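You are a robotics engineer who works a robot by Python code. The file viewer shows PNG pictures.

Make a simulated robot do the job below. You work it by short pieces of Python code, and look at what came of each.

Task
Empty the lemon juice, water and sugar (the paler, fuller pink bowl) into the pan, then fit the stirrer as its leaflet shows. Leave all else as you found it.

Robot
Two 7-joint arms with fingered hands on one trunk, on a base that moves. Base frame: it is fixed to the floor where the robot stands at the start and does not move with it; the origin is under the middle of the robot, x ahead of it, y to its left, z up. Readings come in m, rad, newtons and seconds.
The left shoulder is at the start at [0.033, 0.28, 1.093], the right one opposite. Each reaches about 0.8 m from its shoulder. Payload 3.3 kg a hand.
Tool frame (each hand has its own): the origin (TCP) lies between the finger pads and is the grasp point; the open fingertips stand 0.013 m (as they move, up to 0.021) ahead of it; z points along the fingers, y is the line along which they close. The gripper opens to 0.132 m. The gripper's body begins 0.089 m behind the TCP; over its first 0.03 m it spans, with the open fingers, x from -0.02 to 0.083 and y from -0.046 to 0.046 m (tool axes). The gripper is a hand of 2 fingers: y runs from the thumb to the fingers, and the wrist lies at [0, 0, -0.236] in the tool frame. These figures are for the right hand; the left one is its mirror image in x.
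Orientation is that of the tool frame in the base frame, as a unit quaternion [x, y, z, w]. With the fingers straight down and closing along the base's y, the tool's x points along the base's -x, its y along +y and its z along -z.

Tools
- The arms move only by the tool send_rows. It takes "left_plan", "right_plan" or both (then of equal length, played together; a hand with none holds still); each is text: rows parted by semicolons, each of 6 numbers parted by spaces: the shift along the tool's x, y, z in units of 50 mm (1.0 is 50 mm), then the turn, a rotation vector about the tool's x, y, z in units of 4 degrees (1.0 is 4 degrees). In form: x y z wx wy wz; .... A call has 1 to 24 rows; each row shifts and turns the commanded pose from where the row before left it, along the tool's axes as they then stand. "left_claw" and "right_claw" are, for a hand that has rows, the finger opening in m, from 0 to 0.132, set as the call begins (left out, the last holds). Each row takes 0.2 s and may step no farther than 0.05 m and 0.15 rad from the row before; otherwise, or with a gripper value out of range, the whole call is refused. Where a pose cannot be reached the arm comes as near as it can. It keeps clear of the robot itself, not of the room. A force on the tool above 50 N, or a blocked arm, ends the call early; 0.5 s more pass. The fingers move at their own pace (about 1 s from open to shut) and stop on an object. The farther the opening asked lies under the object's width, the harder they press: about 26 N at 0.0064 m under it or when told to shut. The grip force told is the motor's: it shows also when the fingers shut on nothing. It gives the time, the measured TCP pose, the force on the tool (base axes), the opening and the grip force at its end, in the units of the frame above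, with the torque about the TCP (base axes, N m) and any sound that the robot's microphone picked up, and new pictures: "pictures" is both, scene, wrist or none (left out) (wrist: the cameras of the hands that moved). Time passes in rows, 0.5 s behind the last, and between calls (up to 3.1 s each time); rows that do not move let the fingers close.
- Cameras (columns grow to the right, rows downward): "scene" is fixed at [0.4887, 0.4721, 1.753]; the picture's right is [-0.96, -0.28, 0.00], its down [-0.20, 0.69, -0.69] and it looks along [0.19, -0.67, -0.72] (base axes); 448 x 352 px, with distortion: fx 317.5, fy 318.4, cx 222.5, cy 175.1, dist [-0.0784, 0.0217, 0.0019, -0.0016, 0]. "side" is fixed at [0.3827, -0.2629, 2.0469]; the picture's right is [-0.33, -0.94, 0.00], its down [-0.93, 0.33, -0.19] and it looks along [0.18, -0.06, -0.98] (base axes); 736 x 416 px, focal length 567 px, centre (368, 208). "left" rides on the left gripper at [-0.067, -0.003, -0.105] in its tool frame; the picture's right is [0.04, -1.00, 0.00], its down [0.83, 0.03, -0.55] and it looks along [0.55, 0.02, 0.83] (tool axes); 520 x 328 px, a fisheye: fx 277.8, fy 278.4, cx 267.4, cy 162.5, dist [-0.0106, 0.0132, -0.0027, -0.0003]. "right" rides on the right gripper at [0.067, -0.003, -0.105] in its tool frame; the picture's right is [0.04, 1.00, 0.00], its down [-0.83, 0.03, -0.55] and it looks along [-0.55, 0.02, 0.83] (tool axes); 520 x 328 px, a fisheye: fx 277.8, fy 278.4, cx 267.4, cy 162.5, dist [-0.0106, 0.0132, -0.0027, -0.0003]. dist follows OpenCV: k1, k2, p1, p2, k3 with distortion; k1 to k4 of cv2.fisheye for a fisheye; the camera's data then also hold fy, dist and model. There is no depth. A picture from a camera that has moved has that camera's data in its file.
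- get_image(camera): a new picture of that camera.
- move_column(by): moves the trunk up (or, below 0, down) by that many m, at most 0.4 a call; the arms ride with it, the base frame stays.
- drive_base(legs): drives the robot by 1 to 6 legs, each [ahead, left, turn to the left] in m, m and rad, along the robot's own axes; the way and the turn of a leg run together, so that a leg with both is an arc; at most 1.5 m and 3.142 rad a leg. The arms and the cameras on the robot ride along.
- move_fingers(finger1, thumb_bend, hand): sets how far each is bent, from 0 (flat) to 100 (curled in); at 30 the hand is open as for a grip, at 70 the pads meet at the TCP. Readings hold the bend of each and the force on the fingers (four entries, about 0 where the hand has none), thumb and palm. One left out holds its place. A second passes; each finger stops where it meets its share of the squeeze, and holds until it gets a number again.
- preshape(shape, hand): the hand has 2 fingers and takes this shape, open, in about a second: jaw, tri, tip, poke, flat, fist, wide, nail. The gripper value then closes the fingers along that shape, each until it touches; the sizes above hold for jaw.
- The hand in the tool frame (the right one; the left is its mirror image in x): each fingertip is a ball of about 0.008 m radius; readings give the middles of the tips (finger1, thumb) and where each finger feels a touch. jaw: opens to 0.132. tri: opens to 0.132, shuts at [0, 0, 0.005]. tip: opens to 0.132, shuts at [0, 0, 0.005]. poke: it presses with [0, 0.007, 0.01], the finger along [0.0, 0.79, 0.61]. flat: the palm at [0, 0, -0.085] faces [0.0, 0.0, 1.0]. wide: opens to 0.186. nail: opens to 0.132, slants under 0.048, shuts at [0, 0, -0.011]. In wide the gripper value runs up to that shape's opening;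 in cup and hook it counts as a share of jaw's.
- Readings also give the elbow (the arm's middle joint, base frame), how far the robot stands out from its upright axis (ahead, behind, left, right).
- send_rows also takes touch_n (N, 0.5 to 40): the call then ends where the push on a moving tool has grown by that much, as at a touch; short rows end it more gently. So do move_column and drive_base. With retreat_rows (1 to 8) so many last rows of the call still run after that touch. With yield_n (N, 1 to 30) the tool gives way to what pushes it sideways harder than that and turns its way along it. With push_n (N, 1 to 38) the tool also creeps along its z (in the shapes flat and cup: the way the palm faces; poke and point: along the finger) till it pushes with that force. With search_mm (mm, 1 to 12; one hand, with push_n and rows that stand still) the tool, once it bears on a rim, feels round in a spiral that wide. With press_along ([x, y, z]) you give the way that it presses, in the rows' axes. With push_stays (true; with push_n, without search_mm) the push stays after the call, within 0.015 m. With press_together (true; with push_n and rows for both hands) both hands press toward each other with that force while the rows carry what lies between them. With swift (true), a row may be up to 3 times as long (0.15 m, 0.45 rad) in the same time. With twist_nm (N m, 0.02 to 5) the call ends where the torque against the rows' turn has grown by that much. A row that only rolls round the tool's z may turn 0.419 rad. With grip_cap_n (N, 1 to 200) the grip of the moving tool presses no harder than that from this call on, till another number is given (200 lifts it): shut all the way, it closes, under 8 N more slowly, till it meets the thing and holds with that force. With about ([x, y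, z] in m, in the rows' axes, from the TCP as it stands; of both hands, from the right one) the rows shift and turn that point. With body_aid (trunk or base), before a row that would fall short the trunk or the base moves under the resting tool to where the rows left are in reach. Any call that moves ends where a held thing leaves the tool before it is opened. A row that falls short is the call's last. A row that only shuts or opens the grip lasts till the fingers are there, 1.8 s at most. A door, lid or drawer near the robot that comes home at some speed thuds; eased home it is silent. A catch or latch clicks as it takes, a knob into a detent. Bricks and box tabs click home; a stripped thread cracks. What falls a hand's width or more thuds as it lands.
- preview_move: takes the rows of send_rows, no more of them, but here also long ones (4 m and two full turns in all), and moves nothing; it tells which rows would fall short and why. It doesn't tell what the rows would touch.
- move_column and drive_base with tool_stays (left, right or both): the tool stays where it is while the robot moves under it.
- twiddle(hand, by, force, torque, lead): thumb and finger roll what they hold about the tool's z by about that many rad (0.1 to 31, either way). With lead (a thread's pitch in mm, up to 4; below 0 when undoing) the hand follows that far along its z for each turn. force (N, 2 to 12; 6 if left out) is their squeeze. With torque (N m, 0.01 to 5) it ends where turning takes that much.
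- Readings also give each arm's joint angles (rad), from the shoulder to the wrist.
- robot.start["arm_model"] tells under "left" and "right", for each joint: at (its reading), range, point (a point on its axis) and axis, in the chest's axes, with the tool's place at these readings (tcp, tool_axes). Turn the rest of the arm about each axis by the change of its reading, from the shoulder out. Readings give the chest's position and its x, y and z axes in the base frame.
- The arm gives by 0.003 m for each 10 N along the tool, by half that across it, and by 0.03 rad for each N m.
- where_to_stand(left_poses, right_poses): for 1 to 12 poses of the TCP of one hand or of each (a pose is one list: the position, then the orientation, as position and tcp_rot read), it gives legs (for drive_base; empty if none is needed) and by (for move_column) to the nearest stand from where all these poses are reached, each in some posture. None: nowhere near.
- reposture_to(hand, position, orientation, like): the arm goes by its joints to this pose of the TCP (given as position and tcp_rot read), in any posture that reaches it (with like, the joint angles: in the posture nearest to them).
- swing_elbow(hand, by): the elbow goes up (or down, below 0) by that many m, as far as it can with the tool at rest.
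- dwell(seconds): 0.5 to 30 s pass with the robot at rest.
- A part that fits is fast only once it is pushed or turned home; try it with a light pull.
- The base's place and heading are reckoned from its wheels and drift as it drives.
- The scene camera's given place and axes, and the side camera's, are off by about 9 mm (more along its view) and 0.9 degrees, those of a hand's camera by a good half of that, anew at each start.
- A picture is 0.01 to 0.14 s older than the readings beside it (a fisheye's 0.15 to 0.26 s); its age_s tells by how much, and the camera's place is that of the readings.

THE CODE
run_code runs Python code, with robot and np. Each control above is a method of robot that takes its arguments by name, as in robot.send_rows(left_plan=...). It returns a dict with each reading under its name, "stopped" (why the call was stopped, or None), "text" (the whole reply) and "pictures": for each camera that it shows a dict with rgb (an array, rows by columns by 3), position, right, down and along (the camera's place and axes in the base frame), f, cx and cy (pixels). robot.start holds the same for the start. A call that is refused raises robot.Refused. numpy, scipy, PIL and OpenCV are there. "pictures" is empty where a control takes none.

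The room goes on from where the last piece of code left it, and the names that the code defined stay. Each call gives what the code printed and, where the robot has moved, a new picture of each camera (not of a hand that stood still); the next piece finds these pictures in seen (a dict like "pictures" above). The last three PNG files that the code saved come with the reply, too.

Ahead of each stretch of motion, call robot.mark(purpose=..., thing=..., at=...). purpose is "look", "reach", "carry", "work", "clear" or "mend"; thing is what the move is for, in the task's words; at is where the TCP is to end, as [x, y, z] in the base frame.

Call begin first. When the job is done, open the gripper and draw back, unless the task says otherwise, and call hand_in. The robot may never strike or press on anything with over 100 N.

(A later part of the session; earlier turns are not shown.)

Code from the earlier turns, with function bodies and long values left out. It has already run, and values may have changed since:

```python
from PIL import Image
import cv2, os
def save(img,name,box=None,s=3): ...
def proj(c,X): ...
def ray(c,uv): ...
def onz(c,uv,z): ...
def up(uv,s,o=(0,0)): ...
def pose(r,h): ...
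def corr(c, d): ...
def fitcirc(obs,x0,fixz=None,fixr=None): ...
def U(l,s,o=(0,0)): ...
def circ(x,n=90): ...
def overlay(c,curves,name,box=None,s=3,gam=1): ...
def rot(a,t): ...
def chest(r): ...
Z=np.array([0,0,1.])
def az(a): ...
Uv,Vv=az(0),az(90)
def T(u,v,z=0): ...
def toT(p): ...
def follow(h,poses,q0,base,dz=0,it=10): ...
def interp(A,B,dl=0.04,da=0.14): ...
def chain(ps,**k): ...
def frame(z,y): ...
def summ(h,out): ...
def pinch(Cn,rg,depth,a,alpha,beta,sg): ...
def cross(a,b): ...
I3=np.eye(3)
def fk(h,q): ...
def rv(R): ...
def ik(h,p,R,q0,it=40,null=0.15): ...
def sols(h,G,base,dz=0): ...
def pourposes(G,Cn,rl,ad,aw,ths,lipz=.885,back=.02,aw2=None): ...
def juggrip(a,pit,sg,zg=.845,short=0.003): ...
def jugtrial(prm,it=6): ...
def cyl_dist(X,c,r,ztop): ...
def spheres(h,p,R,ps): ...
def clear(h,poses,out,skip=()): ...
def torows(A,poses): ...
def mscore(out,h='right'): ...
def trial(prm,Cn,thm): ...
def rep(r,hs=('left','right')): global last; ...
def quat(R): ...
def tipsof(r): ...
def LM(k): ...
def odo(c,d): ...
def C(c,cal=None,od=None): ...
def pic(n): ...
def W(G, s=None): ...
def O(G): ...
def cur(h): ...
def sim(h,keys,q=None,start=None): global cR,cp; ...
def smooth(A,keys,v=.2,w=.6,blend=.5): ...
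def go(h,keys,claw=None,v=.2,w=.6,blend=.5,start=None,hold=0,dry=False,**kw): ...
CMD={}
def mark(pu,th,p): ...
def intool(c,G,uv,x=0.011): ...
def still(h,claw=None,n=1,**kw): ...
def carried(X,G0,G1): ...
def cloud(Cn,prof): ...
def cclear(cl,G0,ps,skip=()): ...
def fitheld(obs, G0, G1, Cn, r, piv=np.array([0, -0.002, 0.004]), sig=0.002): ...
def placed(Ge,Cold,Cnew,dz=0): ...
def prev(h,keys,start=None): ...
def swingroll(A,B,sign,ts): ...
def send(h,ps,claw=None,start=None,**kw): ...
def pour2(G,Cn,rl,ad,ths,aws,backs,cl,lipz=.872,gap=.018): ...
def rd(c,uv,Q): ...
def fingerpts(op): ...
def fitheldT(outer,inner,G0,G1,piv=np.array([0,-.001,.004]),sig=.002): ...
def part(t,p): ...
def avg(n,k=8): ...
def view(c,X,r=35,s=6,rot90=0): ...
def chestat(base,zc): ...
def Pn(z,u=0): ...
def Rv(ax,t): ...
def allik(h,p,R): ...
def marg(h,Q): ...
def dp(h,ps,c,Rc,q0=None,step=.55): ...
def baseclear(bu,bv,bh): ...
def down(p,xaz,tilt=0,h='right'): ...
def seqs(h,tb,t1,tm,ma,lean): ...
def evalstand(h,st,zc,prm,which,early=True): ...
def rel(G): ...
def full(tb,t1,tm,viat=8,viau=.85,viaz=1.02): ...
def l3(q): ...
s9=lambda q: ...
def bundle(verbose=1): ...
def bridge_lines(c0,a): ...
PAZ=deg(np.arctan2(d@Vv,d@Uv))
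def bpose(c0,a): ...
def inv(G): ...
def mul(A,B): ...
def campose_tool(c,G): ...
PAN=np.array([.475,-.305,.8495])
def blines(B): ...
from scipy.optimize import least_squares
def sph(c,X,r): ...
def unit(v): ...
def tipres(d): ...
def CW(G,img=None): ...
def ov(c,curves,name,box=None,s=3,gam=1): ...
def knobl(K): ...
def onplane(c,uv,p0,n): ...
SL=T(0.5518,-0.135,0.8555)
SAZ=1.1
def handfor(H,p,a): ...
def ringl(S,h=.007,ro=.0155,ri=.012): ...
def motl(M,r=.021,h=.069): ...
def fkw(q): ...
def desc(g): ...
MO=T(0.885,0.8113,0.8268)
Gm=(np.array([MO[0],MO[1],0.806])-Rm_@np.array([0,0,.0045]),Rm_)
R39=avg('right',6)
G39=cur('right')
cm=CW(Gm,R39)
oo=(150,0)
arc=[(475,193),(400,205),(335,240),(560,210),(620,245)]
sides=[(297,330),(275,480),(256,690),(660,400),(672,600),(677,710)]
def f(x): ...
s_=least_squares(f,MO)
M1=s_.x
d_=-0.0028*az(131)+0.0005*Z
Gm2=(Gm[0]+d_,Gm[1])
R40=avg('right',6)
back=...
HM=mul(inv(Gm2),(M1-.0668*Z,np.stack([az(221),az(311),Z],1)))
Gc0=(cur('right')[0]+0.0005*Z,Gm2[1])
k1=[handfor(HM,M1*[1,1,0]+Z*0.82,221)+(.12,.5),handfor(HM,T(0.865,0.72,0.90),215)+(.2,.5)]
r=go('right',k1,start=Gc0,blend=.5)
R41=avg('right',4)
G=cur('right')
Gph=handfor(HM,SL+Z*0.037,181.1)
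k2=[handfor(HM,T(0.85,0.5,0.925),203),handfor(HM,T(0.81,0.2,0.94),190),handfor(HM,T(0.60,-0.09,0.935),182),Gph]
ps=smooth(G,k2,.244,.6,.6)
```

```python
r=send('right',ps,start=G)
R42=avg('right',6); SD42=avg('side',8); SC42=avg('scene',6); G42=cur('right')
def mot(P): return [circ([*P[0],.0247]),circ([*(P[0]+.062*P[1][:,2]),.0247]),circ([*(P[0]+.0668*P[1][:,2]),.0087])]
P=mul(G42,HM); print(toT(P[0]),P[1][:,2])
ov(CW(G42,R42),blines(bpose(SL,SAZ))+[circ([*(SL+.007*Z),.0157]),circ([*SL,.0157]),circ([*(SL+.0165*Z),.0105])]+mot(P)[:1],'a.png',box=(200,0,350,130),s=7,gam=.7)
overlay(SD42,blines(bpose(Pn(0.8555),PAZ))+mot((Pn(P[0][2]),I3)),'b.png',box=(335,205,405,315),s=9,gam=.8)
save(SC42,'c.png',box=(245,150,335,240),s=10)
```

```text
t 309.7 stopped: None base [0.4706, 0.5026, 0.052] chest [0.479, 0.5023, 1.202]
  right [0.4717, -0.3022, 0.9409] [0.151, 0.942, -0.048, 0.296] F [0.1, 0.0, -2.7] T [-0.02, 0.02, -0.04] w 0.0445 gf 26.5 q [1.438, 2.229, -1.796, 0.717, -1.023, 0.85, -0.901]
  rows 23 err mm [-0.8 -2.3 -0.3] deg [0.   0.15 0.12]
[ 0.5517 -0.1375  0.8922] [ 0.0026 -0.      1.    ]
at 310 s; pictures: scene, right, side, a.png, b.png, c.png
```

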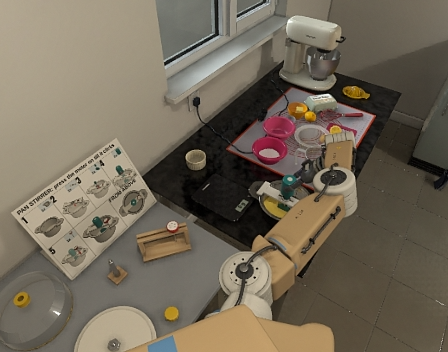

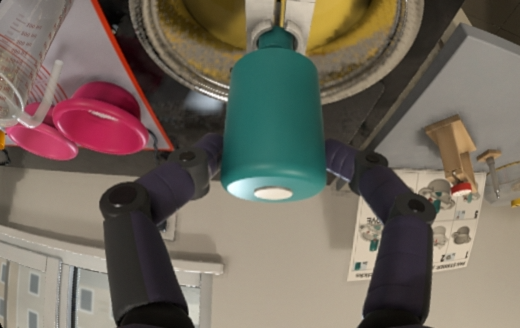

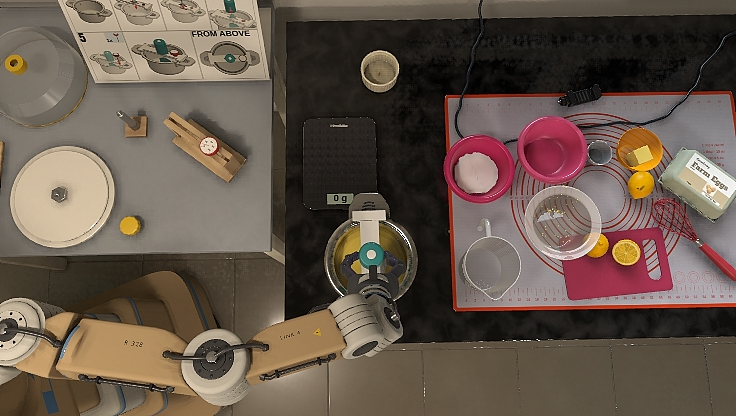

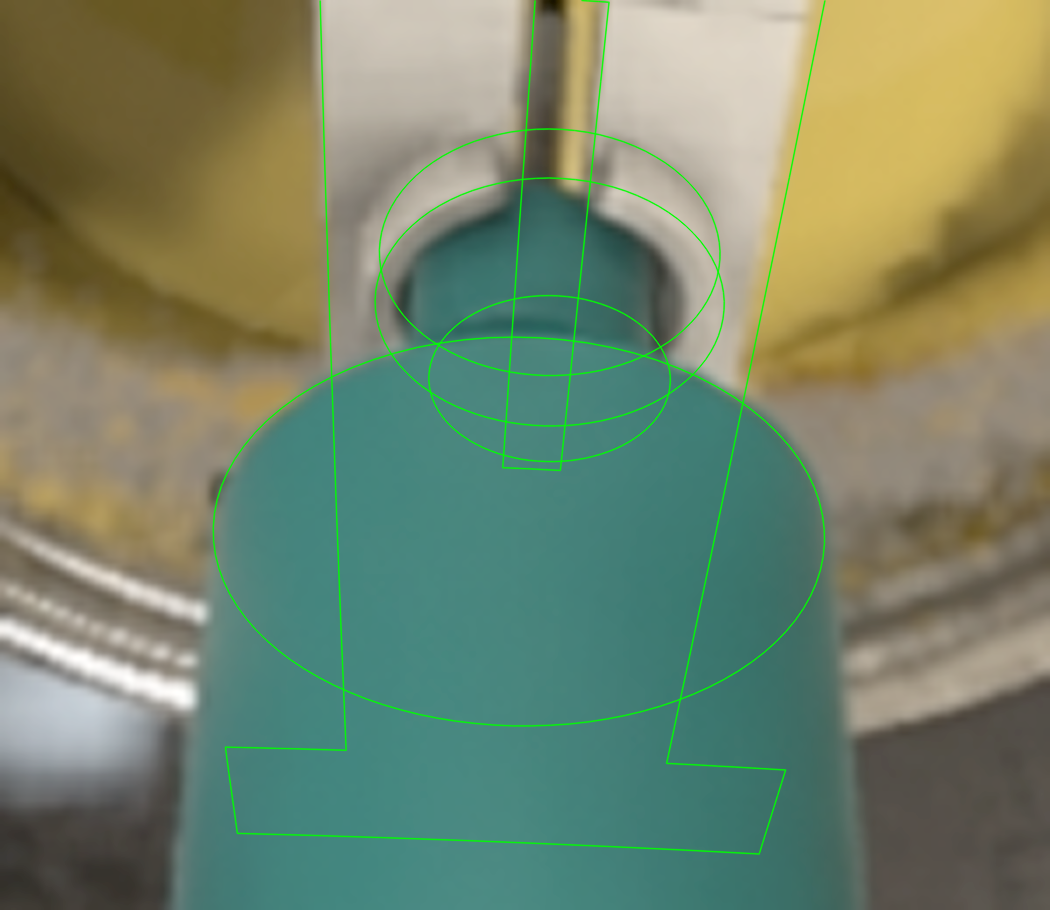

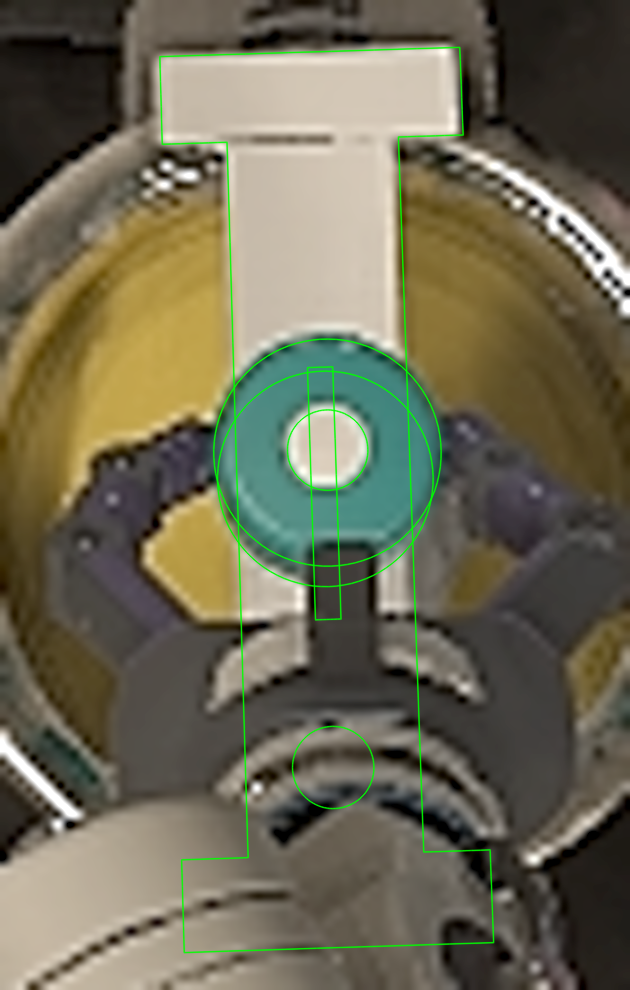

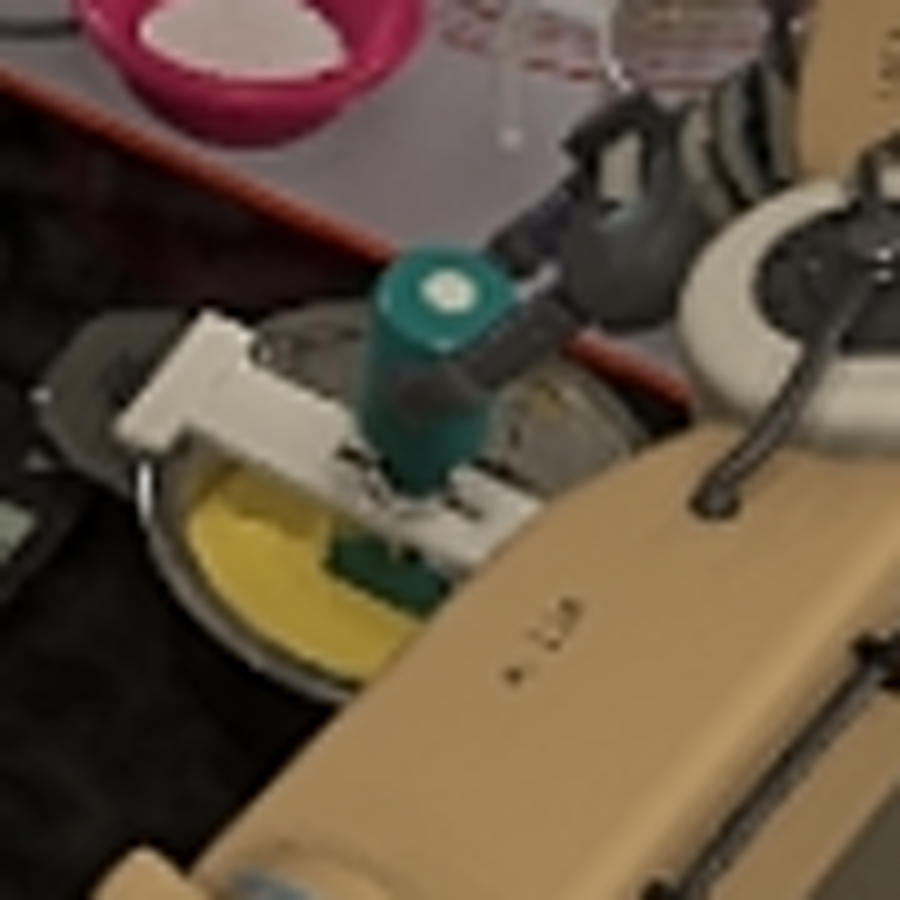

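```python
d_=0.0002*Uv+0.0011*Vv
ps=[(G42[0]+d_*min(1,(i+1)/2)-Z*0.0045*(i+1),G42[1]) for i in range(9)]
mark('work','stirrer motor',G42[0]+d_-0.037*Z)
r=send('right',ps,start=G42,touch_n=4)
R43=avg('right',6); SD43=avg('side',8); SC43=avg('scene',6); G43=cur('right')
P=mul(G43,HM); print(toT(P[0]),P[1][:,2],r['right_finger forces'],[ (k,v) for k,v in r.items() if 'sound' in k or 'hear' in k])
ov(CW(G43,R43),blines(bpose(SL-.001*Vv,SAZ))+mot(P),'a.png',box=(180,0,370,220),s=5,gam=.7)
save(SC43,'c.png',box=(245,150,335,240),s=10)
```

```text
t 312.3 stopped: stopped in row 9 (right hand): the force on the tool changed by as much as was asked; the commanded pose now lies on the row's line, as far along as the tool got base [0.4706, 0.5026, 0.052] chest [0.4787, 0.5026, 1.202]
  right [0.4733, -0.2989, 0.907] [0.152, 0.942, -0.047, 0.295] F [-2.6, 0.5, 0.5] T [0.06, 0.02, -0.02] w 0.0445 gf 26.0 q [1.555, 2.218, -1.901, 0.703, -0.974, 0.812, -0.909]
  rows 9 err mm [1.  2.3 6.6] deg [ 0.16  0.09 -0.08]
   ['heard: snap', "stopped in row 9 (right hand): the force on the tool changed by as much as was asked; the commanded pose now lies on the row's line, as far along as the tool got"]
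[ 0.552  -0.1337  0.8583] [ 0.0041 -0.0028  1.    ] [24.8, 0.1, 0.0, 0.1, 24.4, 0.0] [('heard', 'snap')]
at 315 s; pictures: scene, right, side, a.png, c.png
```

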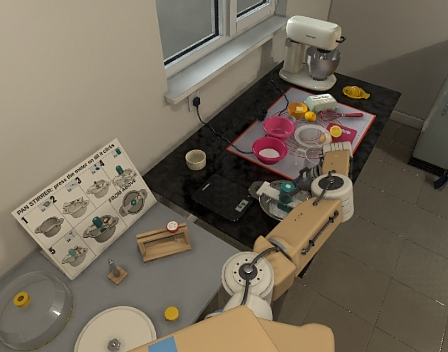

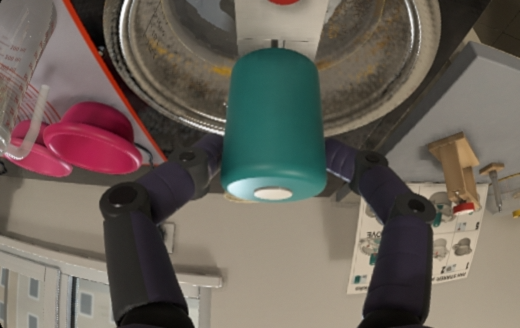

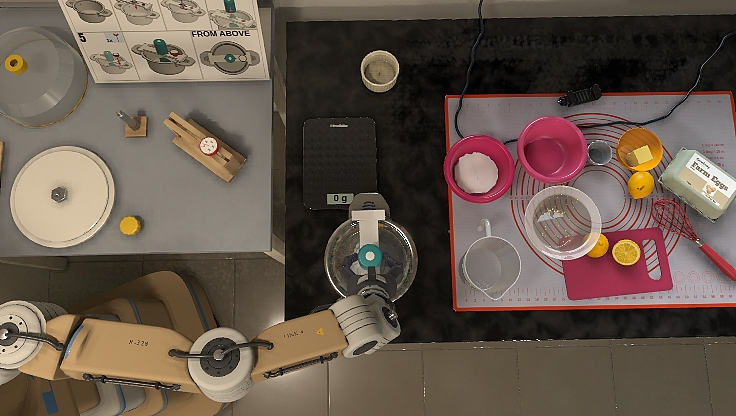

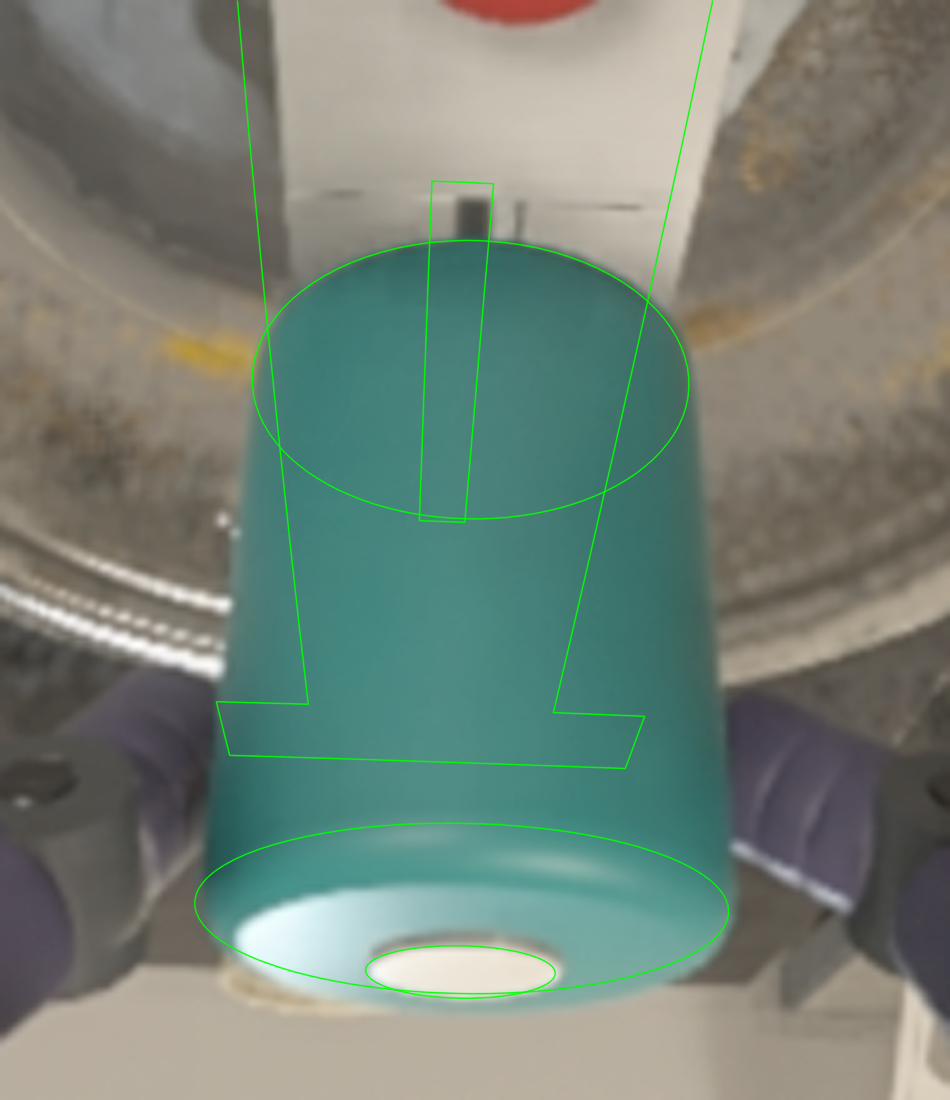

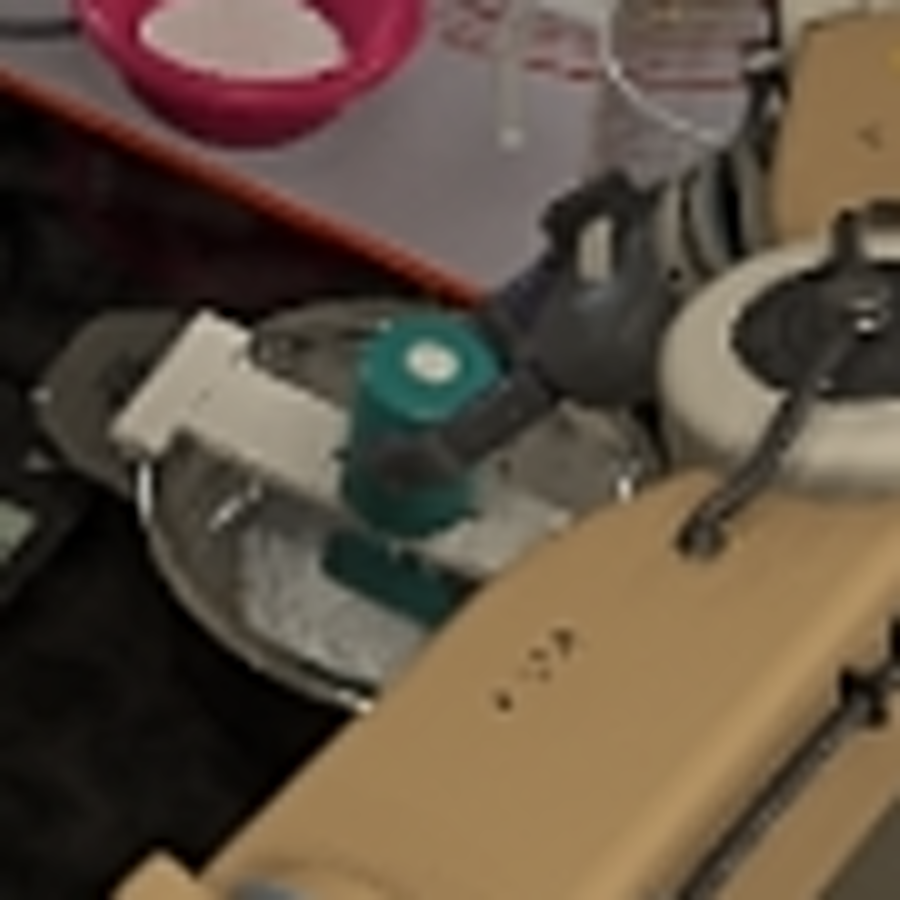

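```python
overlay(SD43,blines(bpose(Pn(0.8555),PAZ))+mot((Pn(0.8555),I3))+[circ([*PAN,.0999])],'b.png',box=(315,195,425,315),s=8,gam=.8)
cS=C(SD43)
print(r['text'])
```

```text
clock: 312.3
left_position: [0.9041, 0.8567, 1.0097]
left_tcp_rot: [0.965, 0.026, 0.259, -0.006]
left_wrist_force: [-0.6, -0.1, -0.6]
left_wrist_torque: [-0.01, -0.01, -0.03]
left_gripper_width: 0.1319
left_grip_force: 0.0
left_shape: jaw
left_bend: [30.0, 30.0]
left_finger forces: [0.1, 0.1, 0.1, 0.1, 0.1, 0.0]
left_fingertips: [[0.0003, 0.0739, 0.0047], [0.0006, -0.0747, 0.0051]]
left_joint angles: [1.881, 0.979, -1.588, 2.122, -1.456, -0.225, 1.133]
left_elbow: [0.6492, 1.0187, 1.2535]
right_position: [0.4733, -0.2989, 0.907]
right_tcp_rot: [0.152, 0.942, -0.047, 0.295]
right_wrist_force: [-2.6, 0.5, 0.5]
right_wrist_torque: [0.06, 0.02, -0.02]
right_gripper_width: 0.0445
right_grip_force: 26.0
right_shape: jaw
right_bend: [57.0, 57.0]
right_finger forces: [24.8, 0.1, 0.0, 0.1, 24.4, 0.0]
right_fingertips: [[0.0004, 0.0304, 0.0038], [-0.0004, -0.0277, 0.0041]]
right_touch: [[0.0007, 0.025, 0.0036], [0.0001, -0.0225, 0.0043]]
right_joint angles: [1.555, 2.218, -1.901, 0.703, -0.974, 0.812, -0.909]
right_elbow: [0.3724, -0.0311, 1.1997]
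right joints allow a turn about the tool's z of: [4.189, -3.142]
trunk travel left (down, up): [-0.484, 0.277]
robot x, y, heading: [0.4706, 0.5026, 0.052]
stands out: [0.464, 0.3, 0.565, 0.86]
chest position: [0.4787, 0.5026, 1.202]
chest axes: [[0.9983, 0.0538, -0.0243], [-0.0538, 0.9986, 0.0012], [0.0243, 0.0002, 0.9997]]
heard: snap
stopped in row 9 (right hand): the force on the tool changed by as much as was asked; the commanded pose now lies on the row's line, as far along as the tool got
at 315 s; pictures: b.png
```

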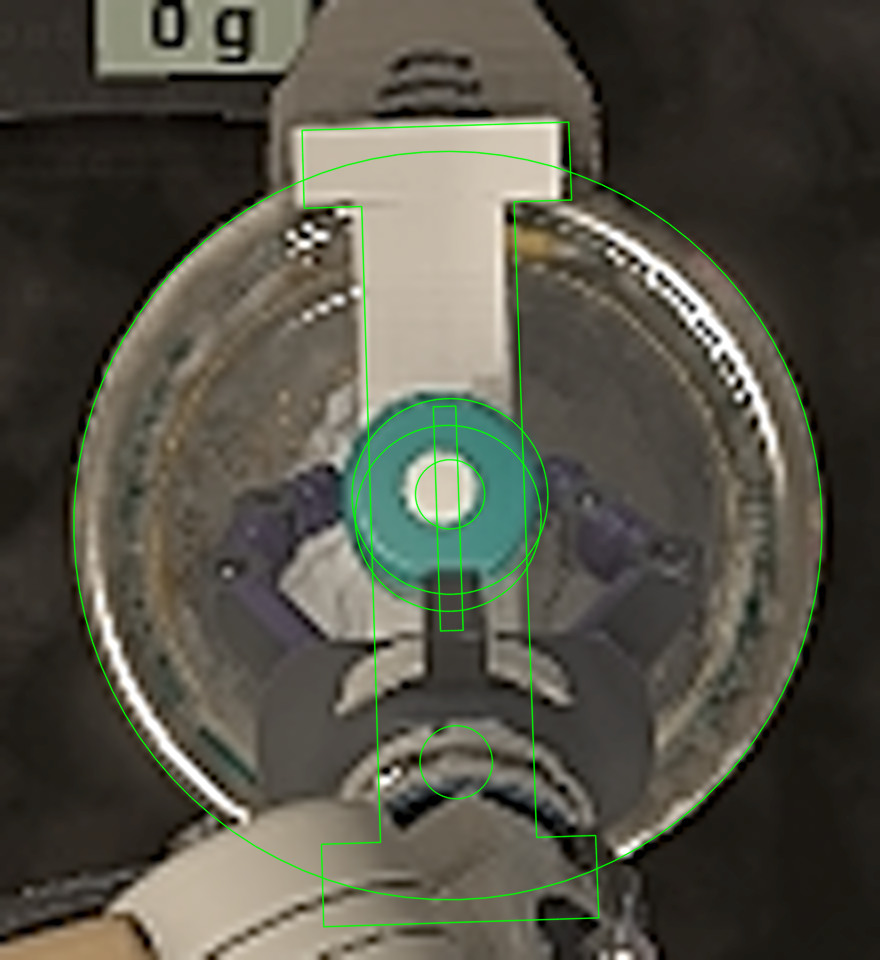

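```python
dn=[round(float(x),4) for x in (-Z)@G43[1]]; print(dn)
mark('work','stirrer motor',G43[0]-0.002*Z)
r=still('right',None,4,push_n=14,press_along=dn)
R44=avg('right',6); G44=cur('right'); P=mul(G44,HM); print(toT(P[0]))
Image.fromarray(np.hstack([cv2.resize(i_['rgb'][0:90,215:335],None,fx=6,fy=6,interpolation=cv2.INTER_CUBIC) for i_ in (R43,R44)])).save('a.png')
```

```text
[0.5702, -0.0011, 0.8215]
t 315.9 stopped: None base [0.4706, 0.5026, 0.052] chest [0.4791, 0.5051, 1.2016]
  right [0.4729, -0.298, 0.9057] [0.15, 0.941, -0.048, 0.298] F [-2.4, -0.1, 10.4] T [0.06, -0.04, -0.01] w 0.0443 gf 26.0 q [1.566, 2.211, -1.922, 0.688, -0.96, 0.827, -0.909]
   [25.5, 0.0, 0.1, 0.0, 26.5, 0.1] [[0.0004, 0.0304, 0.0038], [-0.0004, -0.0277, 0.0041]] ["right joints allow a turn about the tool's z of: [4.189, -3.142]"]
[ 0.5516 -0.1331  0.857 ]
at 317 s; pictures: scene, side, a.png
```

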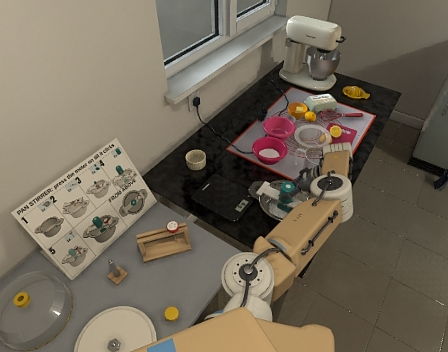

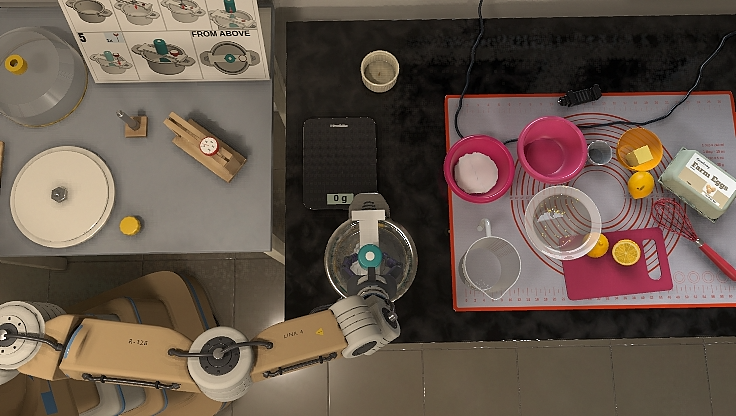

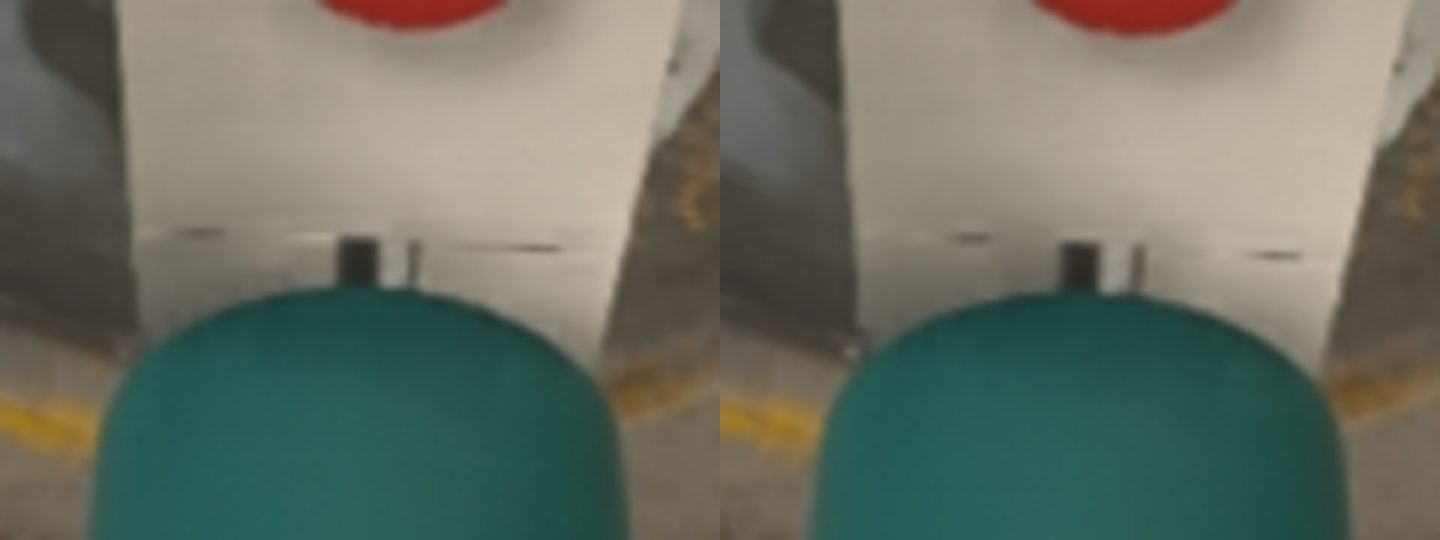

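```python
ps=[(G44[0]+Z*z,G44[1]) for z in (0.002,0.004,0.006,0.007,0.007,0.007)]
mark('work','stirrer motor',ps[-1][0])
r=send('right',ps,start=G44)
R45=avg('right',6); SD45=avg('side',8); G45=cur('right'); P=mul(G45,HM); print(toT(P[0]))
Image.fromarray(np.hstack([cv2.resize(i_['rgb'][0:170,130:400],None,fx=3,fy=3,interpolation=cv2.INTER_CUBIC) for i_ in (R44,R45)])).save('a.png')
overlay(SD45,blines(bpose(Pn(0.8555),PAZ))+mot((Pn(0.8555),I3))+[circ([*PAN,.0999])],'b.png',box=(315,195,425,315),s=8,gam=.8)
```

```text
t 318.1 stopped: None base [0.4706, 0.5026, 0.052] chest [0.4787, 0.5018, 1.2025]
  right [0.4739, -0.2992, 0.9087] [0.151, 0.941, -0.047, 0.298] F [-1.8, 0.7, -2.0] T [0.01, 0.05, 0.0] w 0.0443 gf 25.8 q [1.553, 2.225, -1.892, 0.714, -0.974, 0.806, -0.909]
  rows 6 err mm [ 1.  -1.2 -4. ] deg [ 0.14 -0.02 -0.07]
[ 0.553  -0.1338  0.86  ]
at 318 s; pictures: scene, side, a.png, b.png
```

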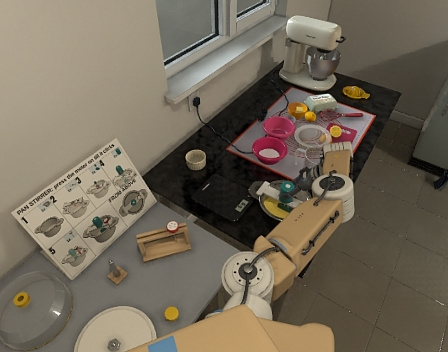

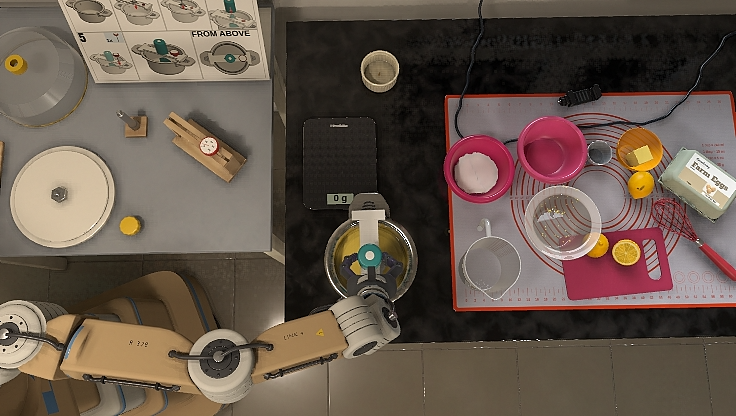

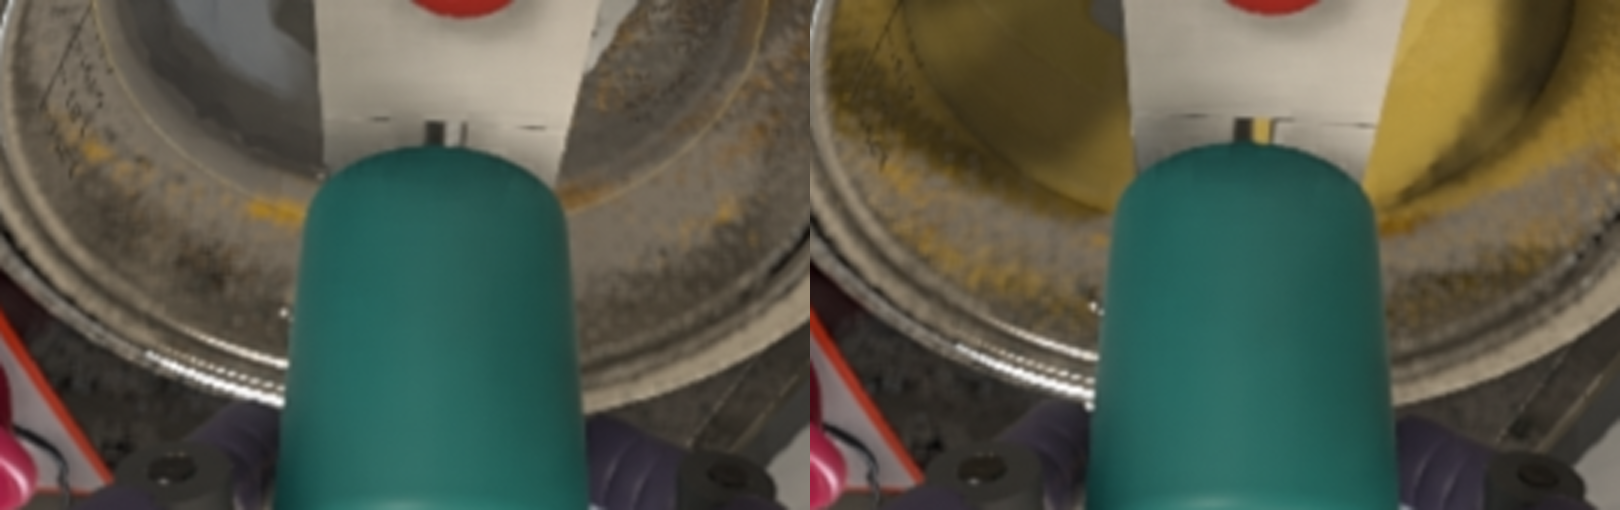

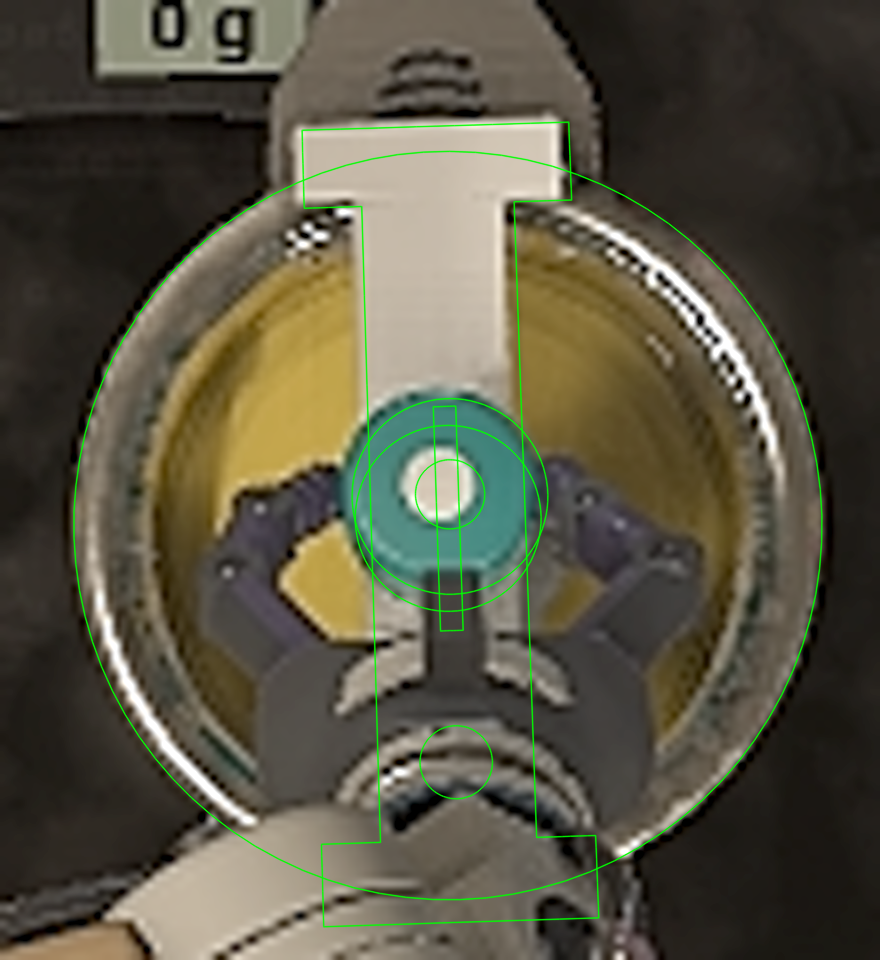

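```python
G=CMD['right']; d_=-0.0012*Uv-0.002*Vv
ps=[(G[0]+d_*f_+Z*z,G[1]) for f_,z in ((.5,0.002),(1,0.004),(1,0.004),(1,0.004))]
mark('work','stirrer motor',cur('right')[0]+d_+0.004*Z)
r=send('right',ps,start=G)
R46=avg('right',6); SD46=avg('side',8); SC46=avg('scene',6); G46=cur('right'); P=mul(G46,HM); print(toT(P[0]))
Image.fromarray(np.hstack([cv2.resize(i_['rgb'][0:170,130:400],None,fx=3,fy=3,interpolation=cv2.INTER_CUBIC) for i_ in (R45,R46)])).save('a.png')
overlay(SD46,blines(bpose(Pn(0.8555),PAZ))+mot((Pn(0.8555),I3))+[circ([*PAN,.0999])],'b.png',box=(315,195,425,315),s=8,gam=.8)
Image.fromarray(np.hstack([cv2.resize(i_['rgb'][170:225,245:310],None,fx=10,fy=10,interpolation=cv2.INTER_CUBIC) for i_ in (SC43,SC46)])).save('c.png')
```

```text
t 319.2 stopped: None base [0.4706, 0.5026, 0.052] chest [0.4789, 0.5018, 1.2025]
  right [0.474, -0.3011, 0.9128] [0.15, 0.942, -0.048, 0.298] F [0.7, -0.4, -1.8] T [0.02, -0.02, 0.01] w 0.0445 gf 25.9 q [1.538, 2.22, -1.892, 0.702, -0.972, 0.827, -0.908]
  rows 4 err mm [ 2.9 -1.6 -3.9] deg [0.01 0.03 0.02]
[ 0.5537 -0.1357  0.8641]
at 320 s; pictures: scene, right, side, a.png, b.png, c.png
```

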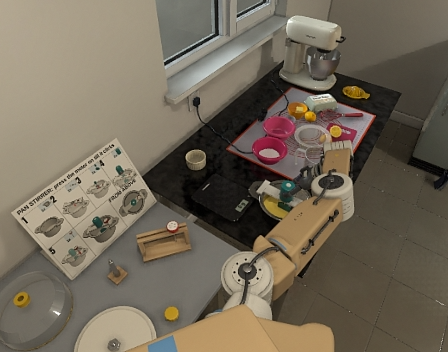

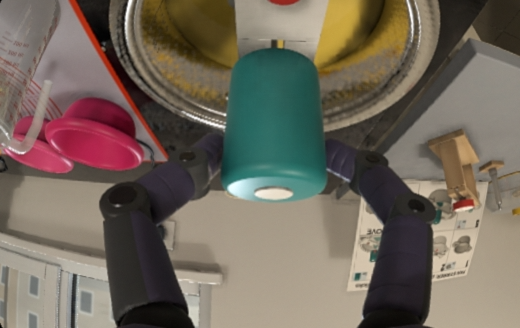

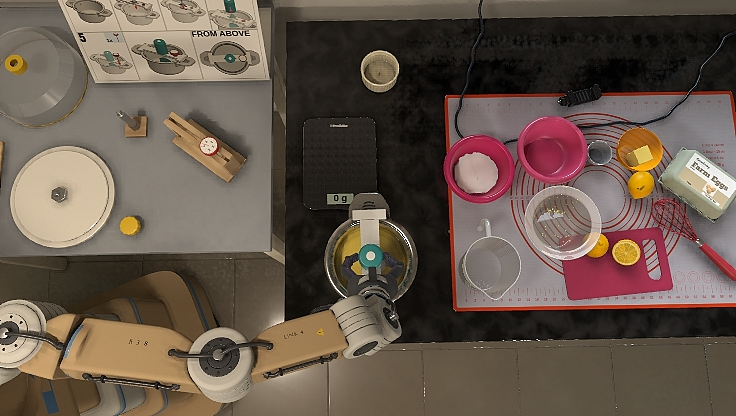

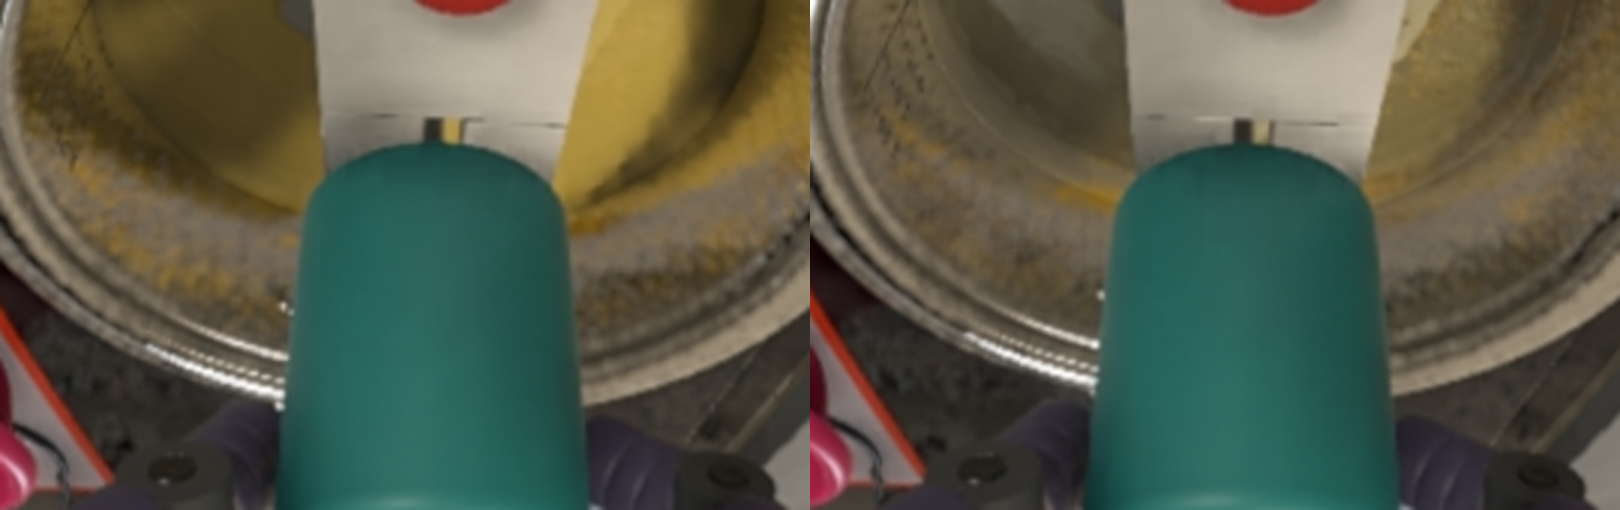

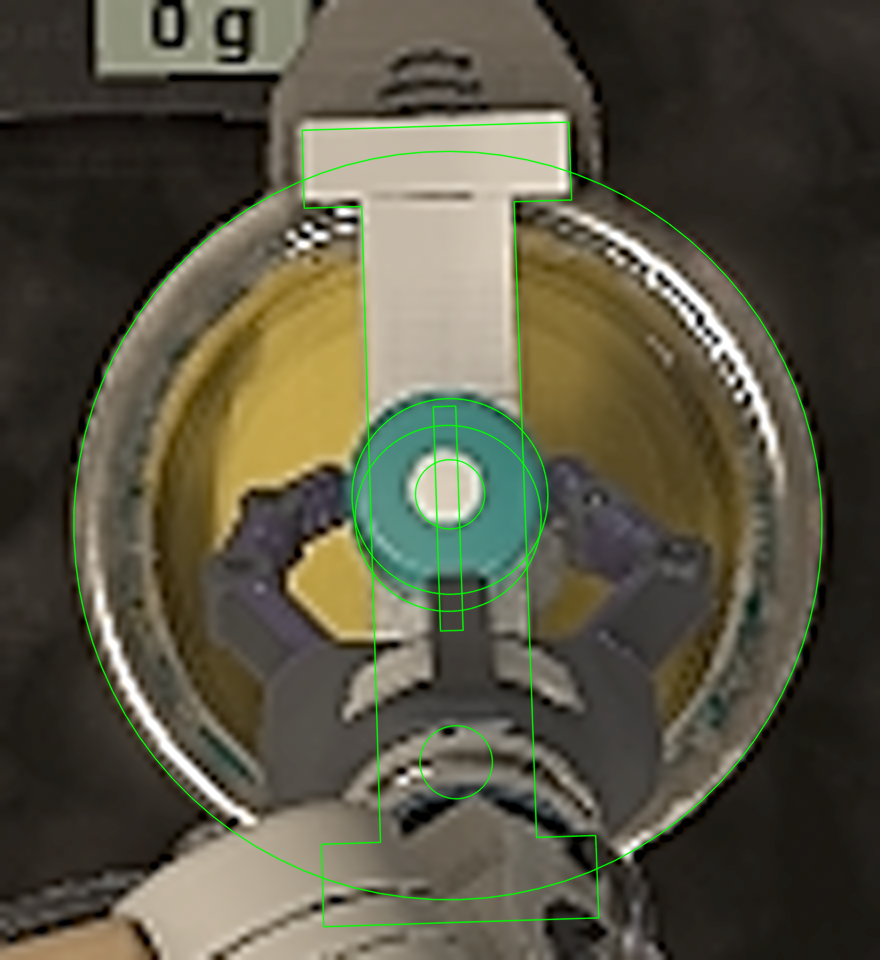

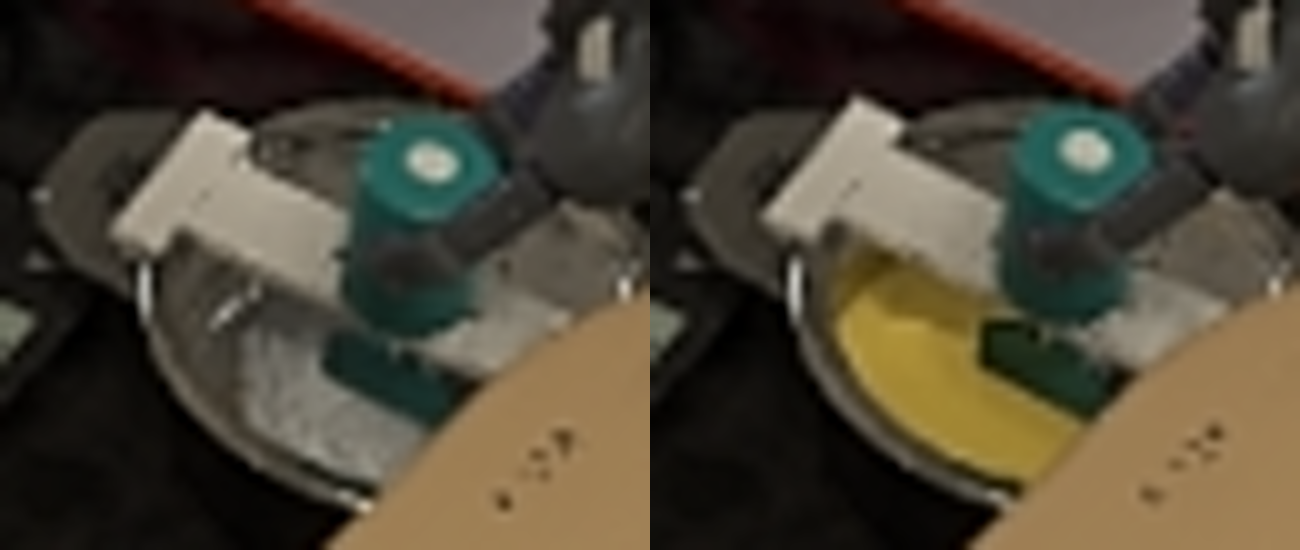

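```python
G=CMD['right']
ps=[(G[0]-0.0005*Uv-Z*z,G[1]) for z in (0.003,0.005,0.007,0.0085,0.010)]
mark('carry','stirrer motor',G46[0]-0.007*Z)
r=send('right',ps,start=G,touch_n=5)
R47=avg('right',6); SD47=avg('side',8); G47=cur('right'); P=mul(G47,HM); print(toT(P[0]))
overlay(SD47,blines(bpose(Pn(0.8555),PAZ))+mot((Pn(0.8555),I3))+[circ([*PAN,.0999])],'b.png',box=(315,195,425,315),s=8,gam=.8)
TH=T(0.7964,0.2111,0.8855)
Image.fromarray(np.hstack([view(SD47,TH,r=25,s=10),view(avg('scene',6),TH-.04*Z,r=25,s=10)])).save('a.png')
```

```text
t 321.2 stopped: stopped in row 5 (right hand): the force on the tool changed by as much as was asked; the commanded pose now lies on the row's line, as far along as the tool got base [0.4706, 0.5026, 0.052] chest [0.4789, 0.5022, 1.2025]
  right [0.472, -0.301, 0.906] [0.151, 0.941, -0.047, 0.298] F [-0.2, 0.3, -0.2] T [0.07, -0.06, -0.01] w 0.0446 gf 25.6 q [1.555, 2.21, -1.923, 0.684, -0.956, 0.838, -0.906]
  rows 5 err mm [ 1.4 -1.7 -0.7] deg [ 0.14 -0.02 -0.07]
   ["stopped in row 5 (right hand): the force on the tool changed by as much as was asked; the commanded pose now lies on the row's line, as far along as the tool got"]
[ 0.5518 -0.1361  0.8573]
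at 321 s; pictures: scene, right, side, b.png, a.png
```

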